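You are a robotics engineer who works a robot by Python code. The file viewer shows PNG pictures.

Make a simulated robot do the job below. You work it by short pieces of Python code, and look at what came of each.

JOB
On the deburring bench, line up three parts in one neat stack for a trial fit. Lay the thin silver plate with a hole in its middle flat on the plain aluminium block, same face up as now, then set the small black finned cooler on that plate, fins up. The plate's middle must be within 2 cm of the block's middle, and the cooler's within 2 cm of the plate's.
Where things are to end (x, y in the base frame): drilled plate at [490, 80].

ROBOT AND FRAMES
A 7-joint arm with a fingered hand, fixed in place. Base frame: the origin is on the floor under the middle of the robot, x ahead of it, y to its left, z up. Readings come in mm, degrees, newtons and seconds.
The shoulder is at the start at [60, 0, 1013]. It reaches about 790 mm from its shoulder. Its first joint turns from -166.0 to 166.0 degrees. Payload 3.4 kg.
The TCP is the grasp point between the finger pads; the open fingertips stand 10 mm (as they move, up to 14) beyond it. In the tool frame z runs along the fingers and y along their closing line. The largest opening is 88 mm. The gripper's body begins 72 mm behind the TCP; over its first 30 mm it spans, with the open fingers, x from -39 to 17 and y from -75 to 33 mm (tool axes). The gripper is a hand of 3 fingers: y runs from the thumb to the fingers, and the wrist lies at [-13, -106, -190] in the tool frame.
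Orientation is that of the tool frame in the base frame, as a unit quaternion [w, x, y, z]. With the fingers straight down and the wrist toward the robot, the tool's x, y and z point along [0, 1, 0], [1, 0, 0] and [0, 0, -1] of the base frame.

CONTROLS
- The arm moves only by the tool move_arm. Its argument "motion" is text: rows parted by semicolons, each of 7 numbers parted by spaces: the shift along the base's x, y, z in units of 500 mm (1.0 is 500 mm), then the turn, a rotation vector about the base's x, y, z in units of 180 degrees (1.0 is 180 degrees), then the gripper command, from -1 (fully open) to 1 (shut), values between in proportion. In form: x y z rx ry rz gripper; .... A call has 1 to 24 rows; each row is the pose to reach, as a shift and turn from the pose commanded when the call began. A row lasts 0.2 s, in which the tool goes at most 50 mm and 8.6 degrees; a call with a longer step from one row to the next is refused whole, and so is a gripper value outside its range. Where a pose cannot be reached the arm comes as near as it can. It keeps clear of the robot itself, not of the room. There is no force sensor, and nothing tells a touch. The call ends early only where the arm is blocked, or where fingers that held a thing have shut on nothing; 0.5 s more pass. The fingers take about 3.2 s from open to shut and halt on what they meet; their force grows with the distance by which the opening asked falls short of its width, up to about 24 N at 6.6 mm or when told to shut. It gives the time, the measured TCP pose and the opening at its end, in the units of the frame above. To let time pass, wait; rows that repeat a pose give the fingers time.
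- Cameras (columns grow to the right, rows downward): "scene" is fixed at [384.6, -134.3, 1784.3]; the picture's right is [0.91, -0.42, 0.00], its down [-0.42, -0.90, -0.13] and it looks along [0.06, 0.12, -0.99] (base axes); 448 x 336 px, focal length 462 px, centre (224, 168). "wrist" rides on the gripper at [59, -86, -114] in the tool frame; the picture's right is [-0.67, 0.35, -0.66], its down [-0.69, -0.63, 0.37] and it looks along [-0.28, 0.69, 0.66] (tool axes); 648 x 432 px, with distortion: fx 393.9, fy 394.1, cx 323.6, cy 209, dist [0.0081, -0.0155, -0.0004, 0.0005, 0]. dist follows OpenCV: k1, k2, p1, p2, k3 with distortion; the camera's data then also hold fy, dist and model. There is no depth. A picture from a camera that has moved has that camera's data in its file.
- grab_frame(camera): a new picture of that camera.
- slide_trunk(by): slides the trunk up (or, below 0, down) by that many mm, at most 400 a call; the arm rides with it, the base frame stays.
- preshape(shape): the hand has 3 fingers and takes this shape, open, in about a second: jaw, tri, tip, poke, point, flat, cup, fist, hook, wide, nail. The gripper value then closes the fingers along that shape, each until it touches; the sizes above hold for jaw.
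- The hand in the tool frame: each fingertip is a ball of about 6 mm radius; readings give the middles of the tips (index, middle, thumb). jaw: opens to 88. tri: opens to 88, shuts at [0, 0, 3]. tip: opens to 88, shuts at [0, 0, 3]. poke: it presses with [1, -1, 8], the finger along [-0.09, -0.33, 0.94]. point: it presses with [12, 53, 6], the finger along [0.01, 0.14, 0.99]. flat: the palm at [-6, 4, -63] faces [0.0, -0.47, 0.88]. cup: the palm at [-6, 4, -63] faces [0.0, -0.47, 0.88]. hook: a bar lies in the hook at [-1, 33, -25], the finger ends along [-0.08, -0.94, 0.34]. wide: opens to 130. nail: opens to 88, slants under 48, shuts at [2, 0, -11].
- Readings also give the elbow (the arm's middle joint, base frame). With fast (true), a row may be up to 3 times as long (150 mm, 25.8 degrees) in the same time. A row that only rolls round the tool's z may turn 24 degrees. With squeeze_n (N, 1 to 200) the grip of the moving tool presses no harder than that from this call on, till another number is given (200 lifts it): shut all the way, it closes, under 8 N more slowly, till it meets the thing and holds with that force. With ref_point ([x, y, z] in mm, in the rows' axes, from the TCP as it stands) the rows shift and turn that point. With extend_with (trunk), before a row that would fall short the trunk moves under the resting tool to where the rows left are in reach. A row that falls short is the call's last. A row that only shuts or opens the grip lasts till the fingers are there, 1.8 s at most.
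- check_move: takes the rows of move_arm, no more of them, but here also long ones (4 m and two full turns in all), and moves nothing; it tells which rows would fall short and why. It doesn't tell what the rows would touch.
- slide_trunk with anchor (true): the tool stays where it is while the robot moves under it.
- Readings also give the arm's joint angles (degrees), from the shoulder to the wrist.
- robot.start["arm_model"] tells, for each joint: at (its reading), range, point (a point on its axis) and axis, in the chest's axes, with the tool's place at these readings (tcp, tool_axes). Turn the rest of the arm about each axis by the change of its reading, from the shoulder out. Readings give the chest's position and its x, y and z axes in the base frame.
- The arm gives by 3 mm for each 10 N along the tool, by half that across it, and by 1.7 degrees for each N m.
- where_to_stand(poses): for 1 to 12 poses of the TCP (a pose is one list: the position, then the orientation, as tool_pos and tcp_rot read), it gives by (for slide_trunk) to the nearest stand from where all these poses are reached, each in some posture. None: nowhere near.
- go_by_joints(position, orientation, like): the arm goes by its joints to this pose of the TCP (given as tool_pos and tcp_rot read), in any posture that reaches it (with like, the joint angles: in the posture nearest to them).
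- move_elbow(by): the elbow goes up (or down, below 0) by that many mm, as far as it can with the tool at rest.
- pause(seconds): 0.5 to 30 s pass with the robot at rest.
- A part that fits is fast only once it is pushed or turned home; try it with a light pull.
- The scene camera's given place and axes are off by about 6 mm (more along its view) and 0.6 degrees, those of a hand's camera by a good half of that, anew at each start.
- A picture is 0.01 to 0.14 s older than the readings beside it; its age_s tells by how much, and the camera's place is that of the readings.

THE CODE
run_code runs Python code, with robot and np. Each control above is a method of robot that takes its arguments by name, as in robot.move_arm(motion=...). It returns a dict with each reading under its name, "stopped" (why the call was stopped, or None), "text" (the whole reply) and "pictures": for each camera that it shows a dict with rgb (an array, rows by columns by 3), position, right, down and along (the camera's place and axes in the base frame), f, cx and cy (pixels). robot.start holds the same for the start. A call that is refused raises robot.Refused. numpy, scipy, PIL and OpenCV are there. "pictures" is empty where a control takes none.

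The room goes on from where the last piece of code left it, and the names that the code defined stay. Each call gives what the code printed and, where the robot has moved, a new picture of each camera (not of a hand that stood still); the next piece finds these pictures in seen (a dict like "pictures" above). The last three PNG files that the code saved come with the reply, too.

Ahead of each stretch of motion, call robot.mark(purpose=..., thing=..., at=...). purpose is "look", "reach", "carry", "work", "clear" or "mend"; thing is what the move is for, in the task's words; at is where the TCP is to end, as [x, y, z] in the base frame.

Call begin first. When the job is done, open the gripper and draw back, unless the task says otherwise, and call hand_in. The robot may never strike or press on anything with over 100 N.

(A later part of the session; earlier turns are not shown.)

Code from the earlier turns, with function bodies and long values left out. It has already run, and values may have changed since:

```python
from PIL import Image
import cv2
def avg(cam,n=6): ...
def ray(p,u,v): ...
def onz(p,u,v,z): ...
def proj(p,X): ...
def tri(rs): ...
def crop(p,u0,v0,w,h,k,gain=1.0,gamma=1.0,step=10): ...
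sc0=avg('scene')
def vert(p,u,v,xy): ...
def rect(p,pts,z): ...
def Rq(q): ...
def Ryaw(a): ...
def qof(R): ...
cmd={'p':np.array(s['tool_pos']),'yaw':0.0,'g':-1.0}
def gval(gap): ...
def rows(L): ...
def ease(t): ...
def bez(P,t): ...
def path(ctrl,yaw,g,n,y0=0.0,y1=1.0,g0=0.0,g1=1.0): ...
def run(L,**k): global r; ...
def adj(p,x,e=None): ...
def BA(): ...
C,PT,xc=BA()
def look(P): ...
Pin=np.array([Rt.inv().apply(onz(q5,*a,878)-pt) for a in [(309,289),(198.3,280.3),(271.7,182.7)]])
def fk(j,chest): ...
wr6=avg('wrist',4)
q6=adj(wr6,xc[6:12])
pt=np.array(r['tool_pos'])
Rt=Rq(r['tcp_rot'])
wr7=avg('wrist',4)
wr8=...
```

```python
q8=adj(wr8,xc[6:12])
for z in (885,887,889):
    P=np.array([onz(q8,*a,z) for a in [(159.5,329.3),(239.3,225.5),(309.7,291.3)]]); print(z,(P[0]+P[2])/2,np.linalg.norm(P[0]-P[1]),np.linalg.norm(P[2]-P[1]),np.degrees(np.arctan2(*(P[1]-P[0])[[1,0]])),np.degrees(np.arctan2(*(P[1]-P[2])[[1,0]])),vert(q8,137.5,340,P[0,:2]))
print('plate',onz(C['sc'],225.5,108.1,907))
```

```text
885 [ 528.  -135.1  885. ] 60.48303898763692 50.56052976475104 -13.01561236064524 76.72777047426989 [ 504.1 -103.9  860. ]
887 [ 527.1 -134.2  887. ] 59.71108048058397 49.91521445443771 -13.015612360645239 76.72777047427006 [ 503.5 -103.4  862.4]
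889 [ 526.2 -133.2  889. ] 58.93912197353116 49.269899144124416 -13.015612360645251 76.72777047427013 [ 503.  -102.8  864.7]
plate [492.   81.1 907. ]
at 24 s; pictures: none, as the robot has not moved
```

```python
robot.mark(purpose='reach',thing='small black finned cooler',at=[527,-134,880])
run(path([[526.3,-133,905],[526.3,-133,879]],-13.1,cmd['g'],5))
c=np.array([527.1,-134.2,887]); ex=np.array([np.cos(np.radians(-13)),np.sin(np.radians(-13)),0]); ey=np.array([-ex[1],ex[0],0])
wr9,q9,uv=look([c+24*ex+19*ey,c-24*ex+19*ey,c,c+24*ex-8*ey,c+38*ex+24*ey])
d=[wr9['rgb'][v-2:v+3,u-2:u+3].mean() for u,v in uv.astype(int)]; print(uv,d)
if max(d[:4])<95 and d[4]>110 and r['tool_pos'][2]<882:
    run([(cmd['p'],cmd['yaw'],1.0)])
wr10=avg('wrist',3)
Image.fromarray(np.hstack([crop(wr9,160,150,230,282,3,gamma=0.6,step=20),crop(wr10,160,150,230,282,3,gamma=0.6,step=20)])).save('a.png')
```

```text
time: 25.6
tool_pos: [526.2, -134.3, 879.3]
tcp_rot: [0.0, 0.782, 0.623, 0.002]
finger_gap: 83.6
shape: jaw
fingertips: [[5.0, 47.4, 3.0], [-8.6, 47.6, 3.1], [-0.1, -48.8, 2.1]]
joint angles: [2.5, 21.2, -18.4, 110.1, 37.8, 15.5, -38.2]
elbow: [182.0, -15.0, 1241.7]
joints allow a turn about the tool's z of: [140.0, -130.0]
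trunk travel left (down, up): [-486.0, 104.0]
chest position: [-1.1, -0.0, 1012.4]
chest axes: [[1.0, 0.0, 0.0002], [0.0, 1.0, -0.0004], [-0.0002, 0.0004, 1.0]]
[[313.7 206.1]
 [257.9 300.9]
 [324.7 281.4]
 [357.4 250.3]
 [317.9 177.2]] [np.float64(10.0), np.float64(23.266666666666666), np.float64(31.106666666666666), np.float64(10.24), np.float64(167.93333333333334)]
time: 27.9
tool_pos: [526.2, -134.3, 879.3]
tcp_rot: [-0.001, 0.783, 0.622, 0.002]
finger_gap: 54.9
shape: jaw
fingertips: [[5.0, 30.8, 2.6], [-9.9, 31.1, 2.9], [0.0, -35.3, 3.4]]
joint angles: [2.5, 21.2, -18.4, 110.1, 37.9, 15.5, -38.2]
elbow: [182.0, -15.0, 1241.7]
joints allow a turn about the tool's z of: [140.0, -130.0]
trunk travel left (down, up): [-486.0, 104.0]
chest position: [-1.1, -0.1, 1012.4]
chest axes: [[1.0, 0.0, 0.0002], [0.0, 1.0, -0.0003], [-0.0002, 0.0003, 1.0]]
at 28 s; pictures: scene, wrist, a.png
```

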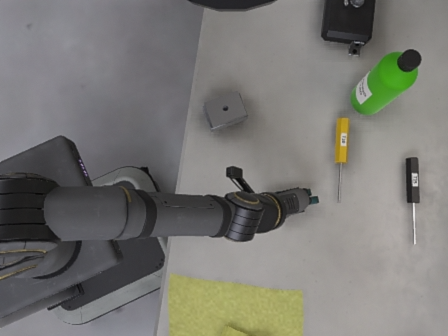

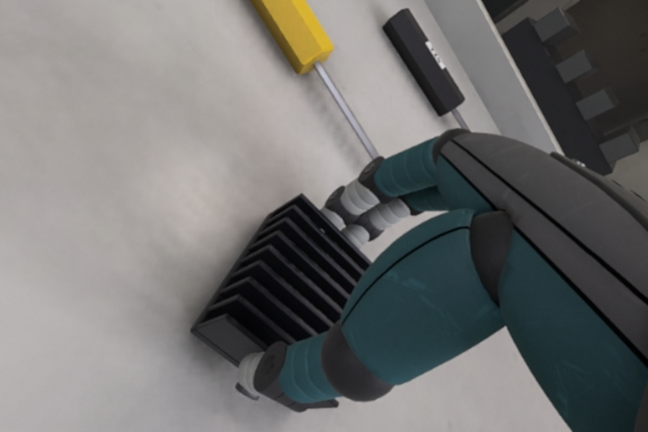

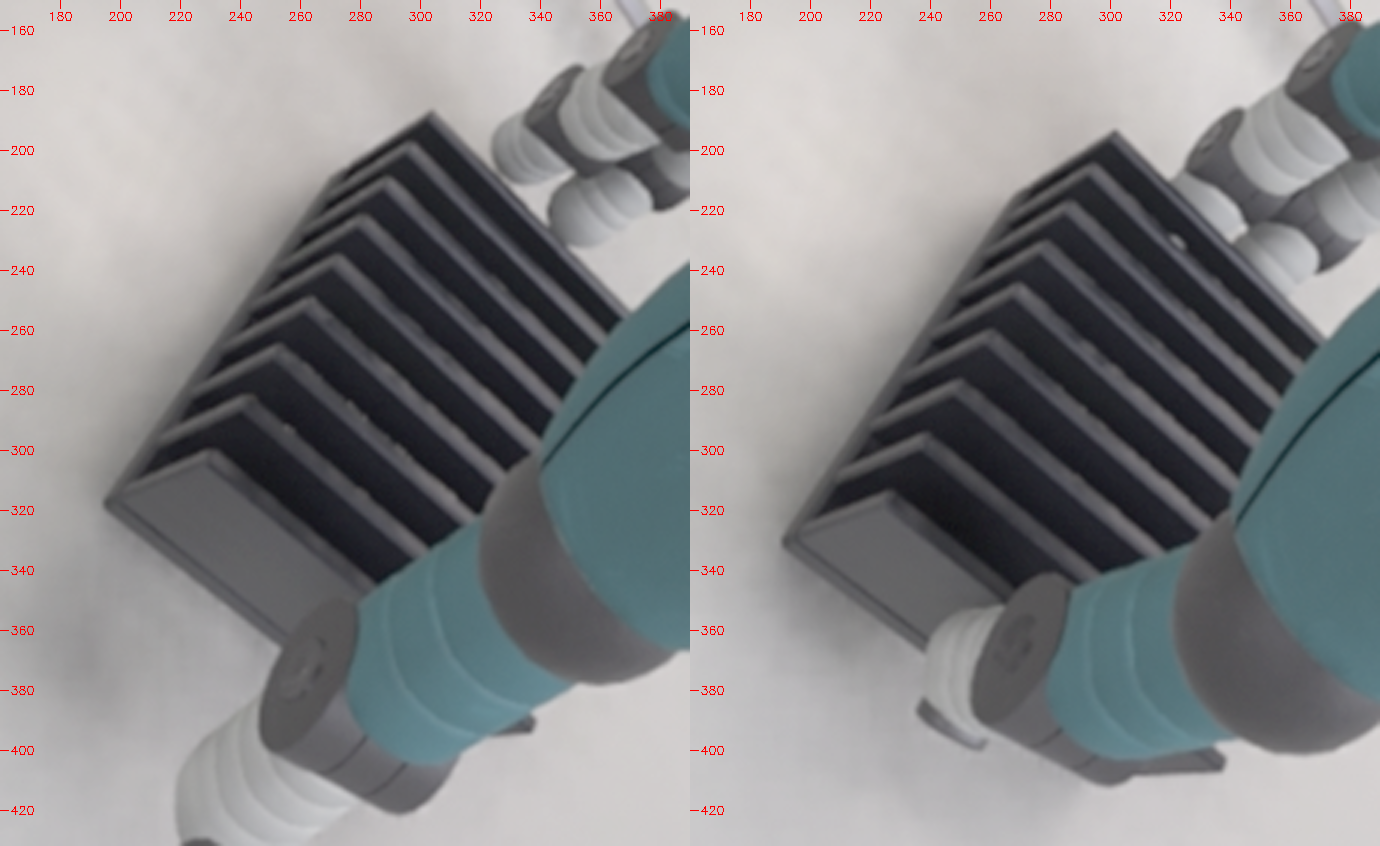

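```python
q10=adj(wr10,xc[6:12]); Rt=Rq(r['tcp_rot']); pt=np.array(r['tool_pos'])
Cin=np.array([Rt.inv().apply(onz(q10,*a,887)-pt) for a in [(226,315),(301.7,193)]]); print(Cin)
off=np.array([Cin[:,0].mean()-25,Cin[:,1].mean(),0]); tgt=np.array([492,81,0])-Ryaw(-4.5).apply(off); print(off,tgt)
x,y=tgt[:2]
robot.mark(purpose='carry',thing='small black finned cooler',at=[float(x),float(y),924])
L=path([[526.3,-133,955],[526.3,-133,970],[x,y,985],[x,y,945]],-4.5,1.0,14,y0=0.25,y1=0.9)
print(np.array([list(l[0])+[l[1]] for l in L]))
run(L)
wr11=avg('wrist',4); sc11=avg('scene',4)
Image.fromarray(crop(wr11,120,160,280,272,4,gamma=0.8,step=20)).save('a.png')
```

```text
[[ 25.6 -33.4  -7.6]
 [ 26.5  25.3  -7.6]]
[ 1.1 -4.1  0. ] [496.   79.6   0. ]
[[ 526.3 -133.   882.5  -13.1]
 [ 526.3 -132.9  892.8  -13.1]
 [ 526.1 -131.8  909.3  -13.1]
 [ 525.2 -125.5  930.3  -13. ]
 [ 522.6 -107.2  948.7  -12.5]
 [ 518.8  -80.2  959.6  -11.6]
 [ 514.5  -50.1  965.4  -10.3]
 [ 510.1  -19.6  968.    -8.9]
 [ 506.     9.6  968.2   -7.4]
 [ 502.3   35.6  966.2   -6.1]
 [ 499.2   57.   962.1   -5.1]
 [ 497.    72.2  955.9   -4.6]
 [ 496.1   79.   948.4   -4.5]
 [ 496.    79.6  945.    -4.5]]
time: 31.1
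tool_pos: [495.4, 80.2, 945.1]
tcp_rot: [0.001, 0.734, 0.679, -0.001]
finger_gap: 54.2
shape: jaw
fingertips: [[5.0, 30.8, 2.6], [-9.9, 31.1, 2.9], [0.0, -35.3, 3.4]]
joint angles: [-38.7, 5.2, -27.0, 116.9, -19.7, 24.0, 32.5]
elbow: [114.1, 20.3, 1270.4]
joints allow a turn about the tool's z of: [140.0, 0.0]
trunk travel left (down, up): [-486.0, 104.0]
chest position: [-1.2, 0.3, 1012.4]
chest axes: [[1.0, 0.0, 0.0003], [0.0, 1.0, -0.0007], [-0.0003, 0.0007, 1.0]]
at 31 s; pictures: scene, wrist, a.png
```

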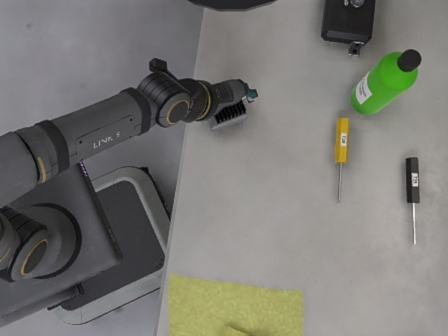

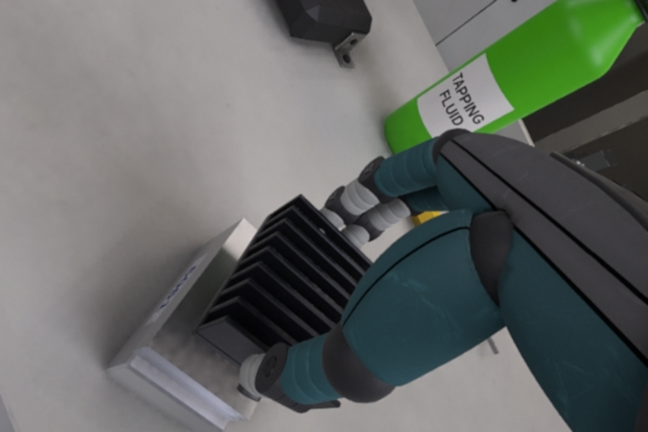

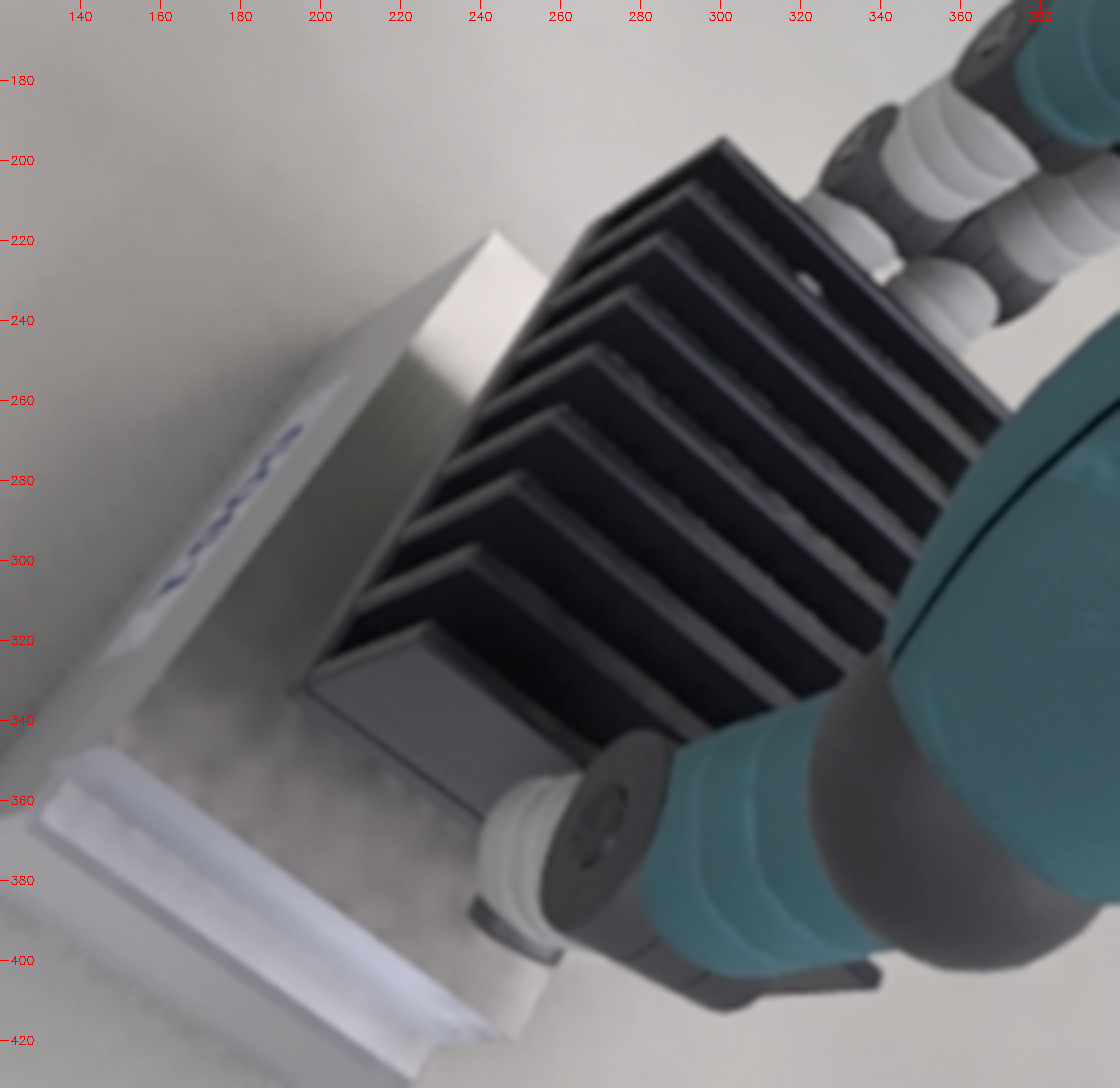

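```python
q11=adj(wr11,xc[6:12]); Rt=Rq(r['tcp_rot']); pt=np.array(r['tool_pos'])
for z in (905,907,909):
    P=np.array([onz(q11,*a,z) for a in [(244,217.5),(147.5,345.5),(248.5,420.5)]]); print(z,(P[0]+P[2])/2,np.linalg.norm(P[0]-P[1]),np.linalg.norm(P[2]-P[1]),np.degrees(np.arctan2(*(P[0]-P[1])[[1,0]])))
print(pt+Rt.apply(off)); e=Rt.apply(Cin[1]-Cin[0]); print(np.degrees(np.arctan2(e[1],e[0])))
print(robot.check_move(motion=rows([([x,y,923],-5,1),([x,y,980],-5,-1),([420,60,1040],-5,-1)]))['text'])
```

```text
905 [492.9  80.9 905. ] 72.1133970059181 50.932831958000826 -4.3702833097488
907 [491.9  81.7 907. ] 71.18290156368175 50.27563412840453 -4.370283309748811
909 [490.9  82.5 909. ] 70.25240612144559 49.61843629880824 -4.370283309748802
[491.4  81.6 945.1]
-3.6346022412898185
every row is in reach
fingertips at the last pose, as now bent (base frame): [[452.0, 62.0, 1037.0], [451.0, 48.0, 1037.0], [386.0, 63.0, 1037.0]]
at 31 s; pictures: scene, wrist
```

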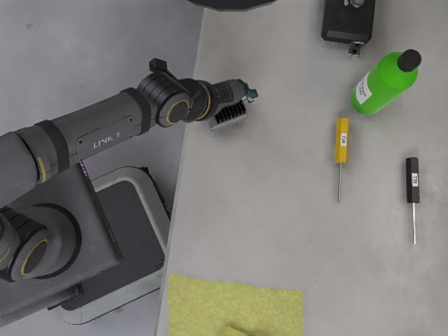

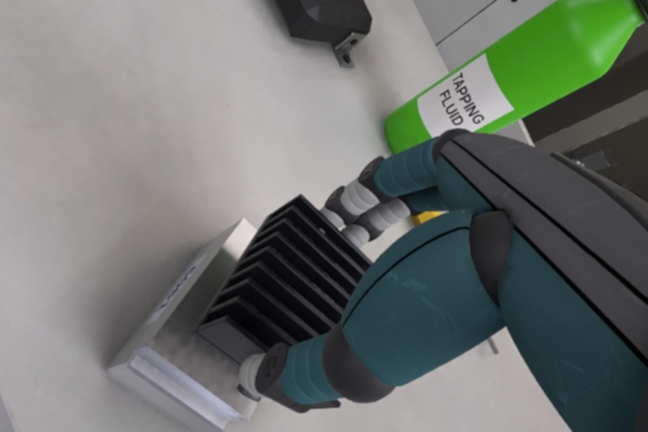

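```python
robot.mark(purpose='carry',thing='small black finned cooler',at=[float(x),float(y),924])
run(path([[x,y,923.3]],-5.0,1.0,5))
wr12=avg('wrist',4)
Image.fromarray(crop(wr12,120,160,280,272,4,gamma=0.8,step=20)).save('a.png')
```

```text
time: 32.4
tool_pos: [496.3, 78.1, 925.6]
tcp_rot: [0.001, 0.736, 0.677, 0.0]
finger_gap: 54.1
shape: jaw
fingertips: [[5.0, 30.8, 2.6], [-8.9, 32.4, 2.9], [-0.6, -35.2, 3.5]]
joint angles: [-38.9, 7.6, -27.4, 118.5, -20.9, 20.3, 35.0]
elbow: [120.4, 29.7, 1266.1]
joints allow a turn about the tool's z of: [140.0, 0.0]
trunk travel left (down, up): [-486.0, 104.0]
chest position: [-1.4, 0.3, 1012.4]
chest axes: [[1.0, 0.0, 0.0005], [0.0, 1.0, -0.0007], [-0.0005, 0.0007, 1.0]]
at 32 s; pictures: scene, wrist, a.png
```

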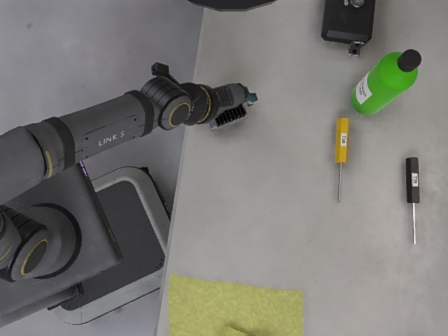

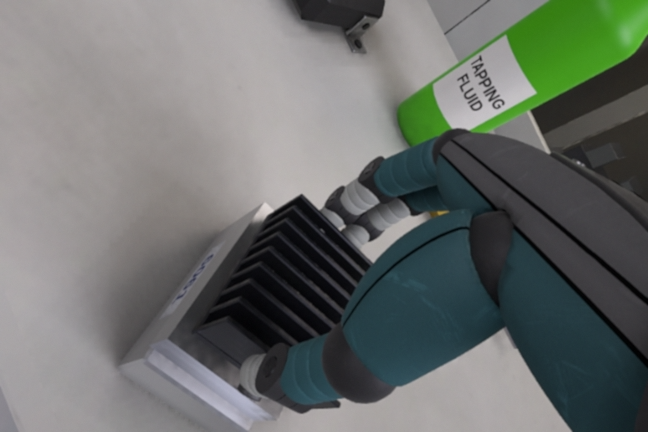

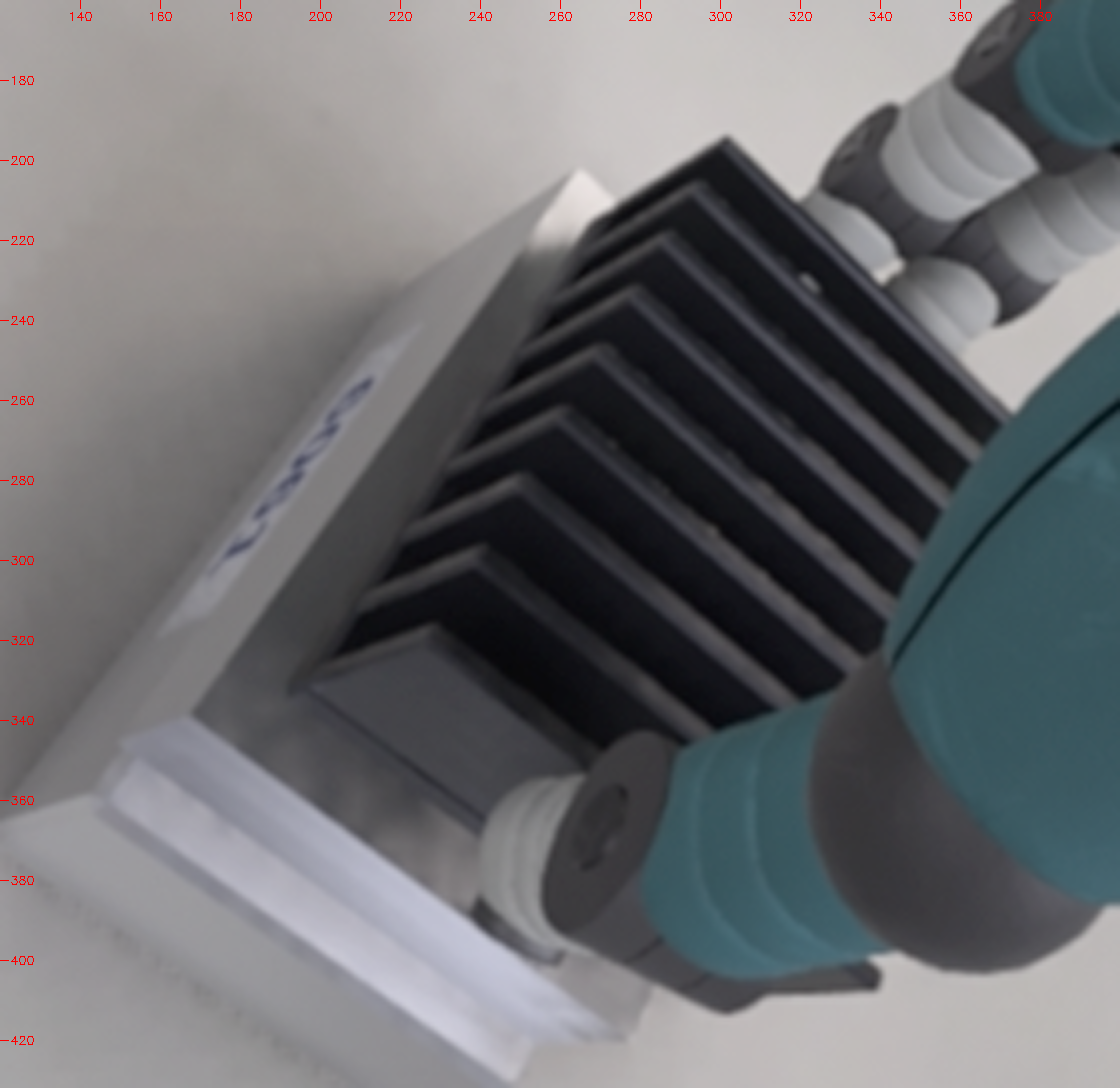

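```python
robot.mark(purpose='clear',thing='small black finned cooler',at=[410,120,1035])
run([(cmd['p'],cmd['yaw'],gval(80))])
if r['finger_gap']>72:
    run(path([[x,y,990],[x,y,1020],[410,120,1035]],-5.0,-1.0,9,g1=0.4))
wr13=avg('wrist',4); sc13=avg('scene',6)
Image.fromarray(crop(sc13,185,70,80,80,10)).save('a.png')
Image.fromarray(np.hstack([cv2.resize(sc13['rgb'],None,fx=1.6,fy=1.6),cv2.resize(np.clip(3*np.abs(sc13['rgb'].astype(int)-sc0['rgb']),0,255).astype(np.uint8),None,fx=1.6,fy=1.6)])).save('b.png')
```

```text
time: 33.8
tool_pos: [496.8, 78.0, 923.5]
tcp_rot: [0.002, 0.736, 0.677, -0.001]
finger_gap: 80.2
shape: jaw
fingertips: [[5.1, 45.9, 3.1], [-9.0, 45.9, 3.1], [-0.2, -47.2, 2.0]]
joint angles: [-38.8, 7.8, -27.4, 118.5, -20.9, 20.2, 35.1]
elbow: [122.3, 30.2, 1263.6]
joints allow a turn about the tool's z of: [140.0, 0.0]
trunk travel left (down, up): [-486.0, 104.0]
chest position: [-1.3, 0.3, 1012.4]
chest axes: [[1.0, 0.0, 0.0004], [0.0, 1.0, -0.0007], [-0.0004, 0.0007, 1.0]]
time: 36.1
tool_pos: [410.6, 119.7, 1036.0]
tcp_rot: [0.002, 0.736, 0.677, 0.0]
finger_gap: 84.8
shape: jaw
fingertips: [[4.9, 47.1, 3.5], [-8.4, 50.4, 3.9], [0.1, -49.6, 1.2]]
joint angles: [-47.0, -16.9, -18.3, 121.0, -34.2, 47.3, 50.1]
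elbow: [36.7, -37.7, 1273.4]
joints allow a turn about the tool's z of: [120.0, -170.0]
trunk travel left (down, up): [-486.0, 104.0]
chest position: [-0.3, 0.9, 1013.3]
chest axes: [[1.0, 0.0, 0.0006], [0.0, 1.0, -0.0006], [-0.0006, 0.0006, 1.0]]
at 36 s; pictures: scene, wrist, a.png, b.png
```

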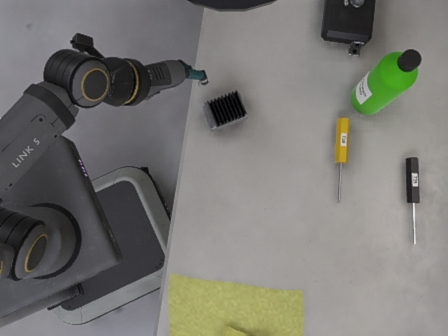

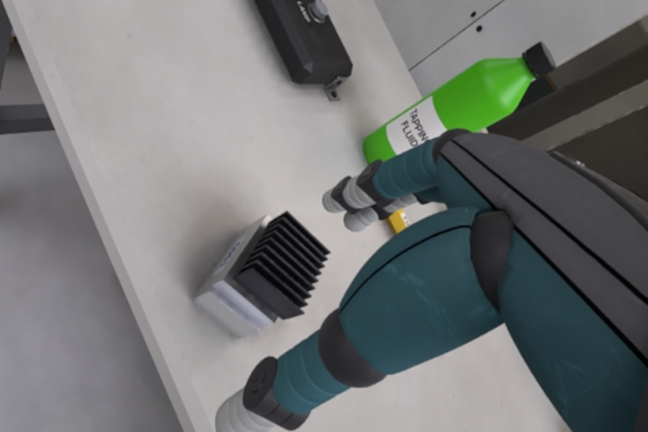

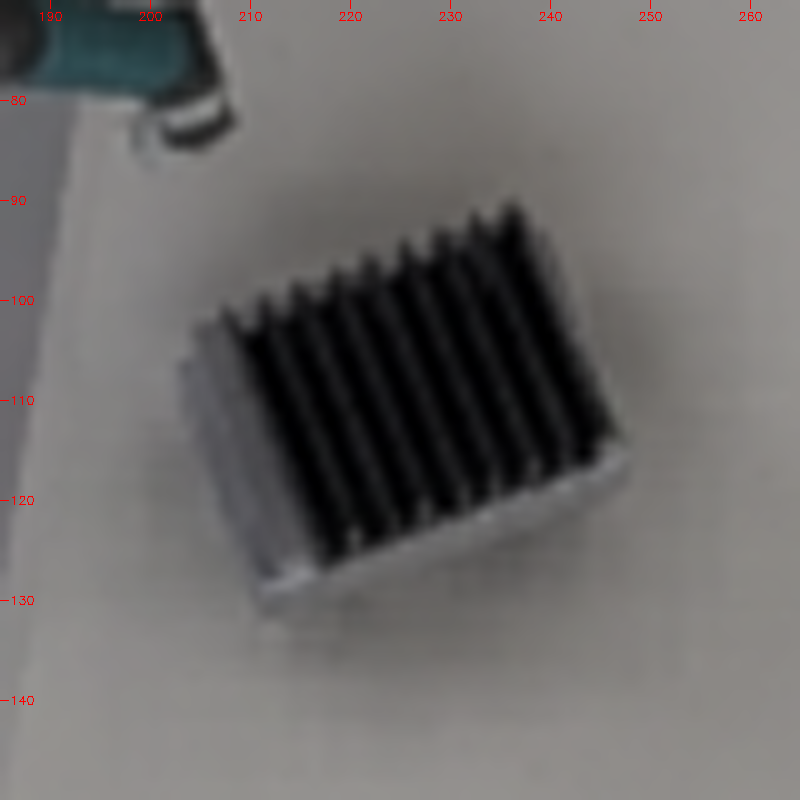

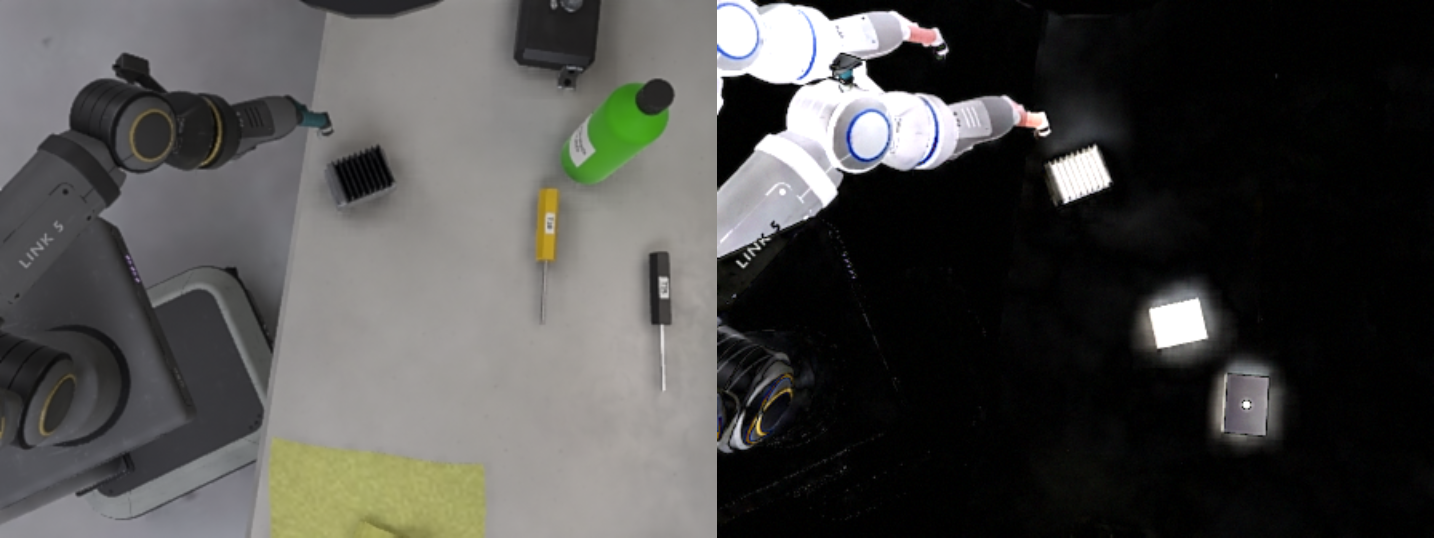

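```python
q13=adj(wr13,xc[6:12])
rect(q13,[(252,262),(288.5,211),(330,252),(304,313)],932)
rect(C['sc'],[(207,100.3),(236.7,89.7),(245.7,113.5),(216,124.5)],932)
Image.fromarray(crop(wr13,180,195,165,155,6,gamma=0.8,step=20)).save('a.png')
```

```text
[[469.7 106.2 932. ]
 [525.3  99.3 932. ]
 [521.   51.6 932. ]
 [462.6  54.5 932. ]] c [494.6  77.9 932. ]
55.9 -7.1
47.9 -95.1
58.5 177.2
52.2 82.1
[[463.6 103.3 932. ]
 [523.3  98.6 932. ]
 [519.1  49.5 932. ]
 [459.5  53.7 932. ]] c [491.4  76.3 932. ]
59.9 -4.5
49.2 -94.9
59.7 176.0
49.8 85.3
at 36 s; pictures: a.png
```

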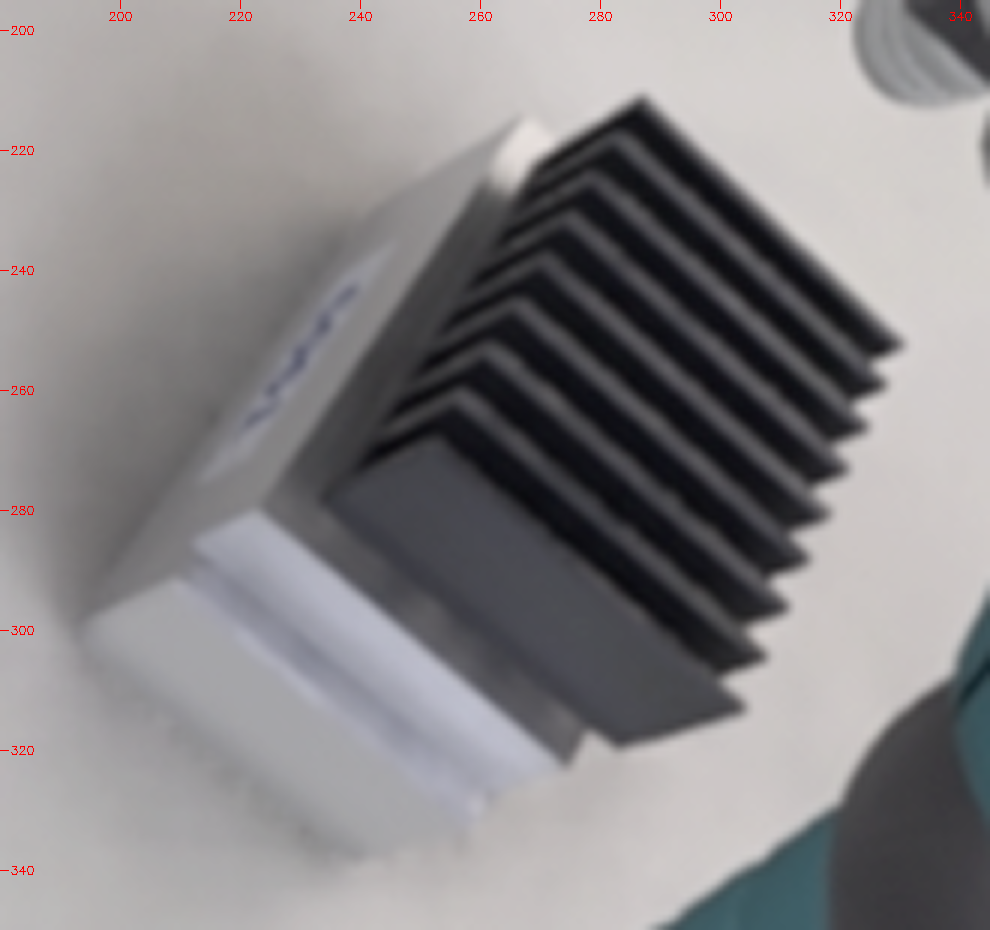

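Request:
hand_in()

```text
Handed in.
```

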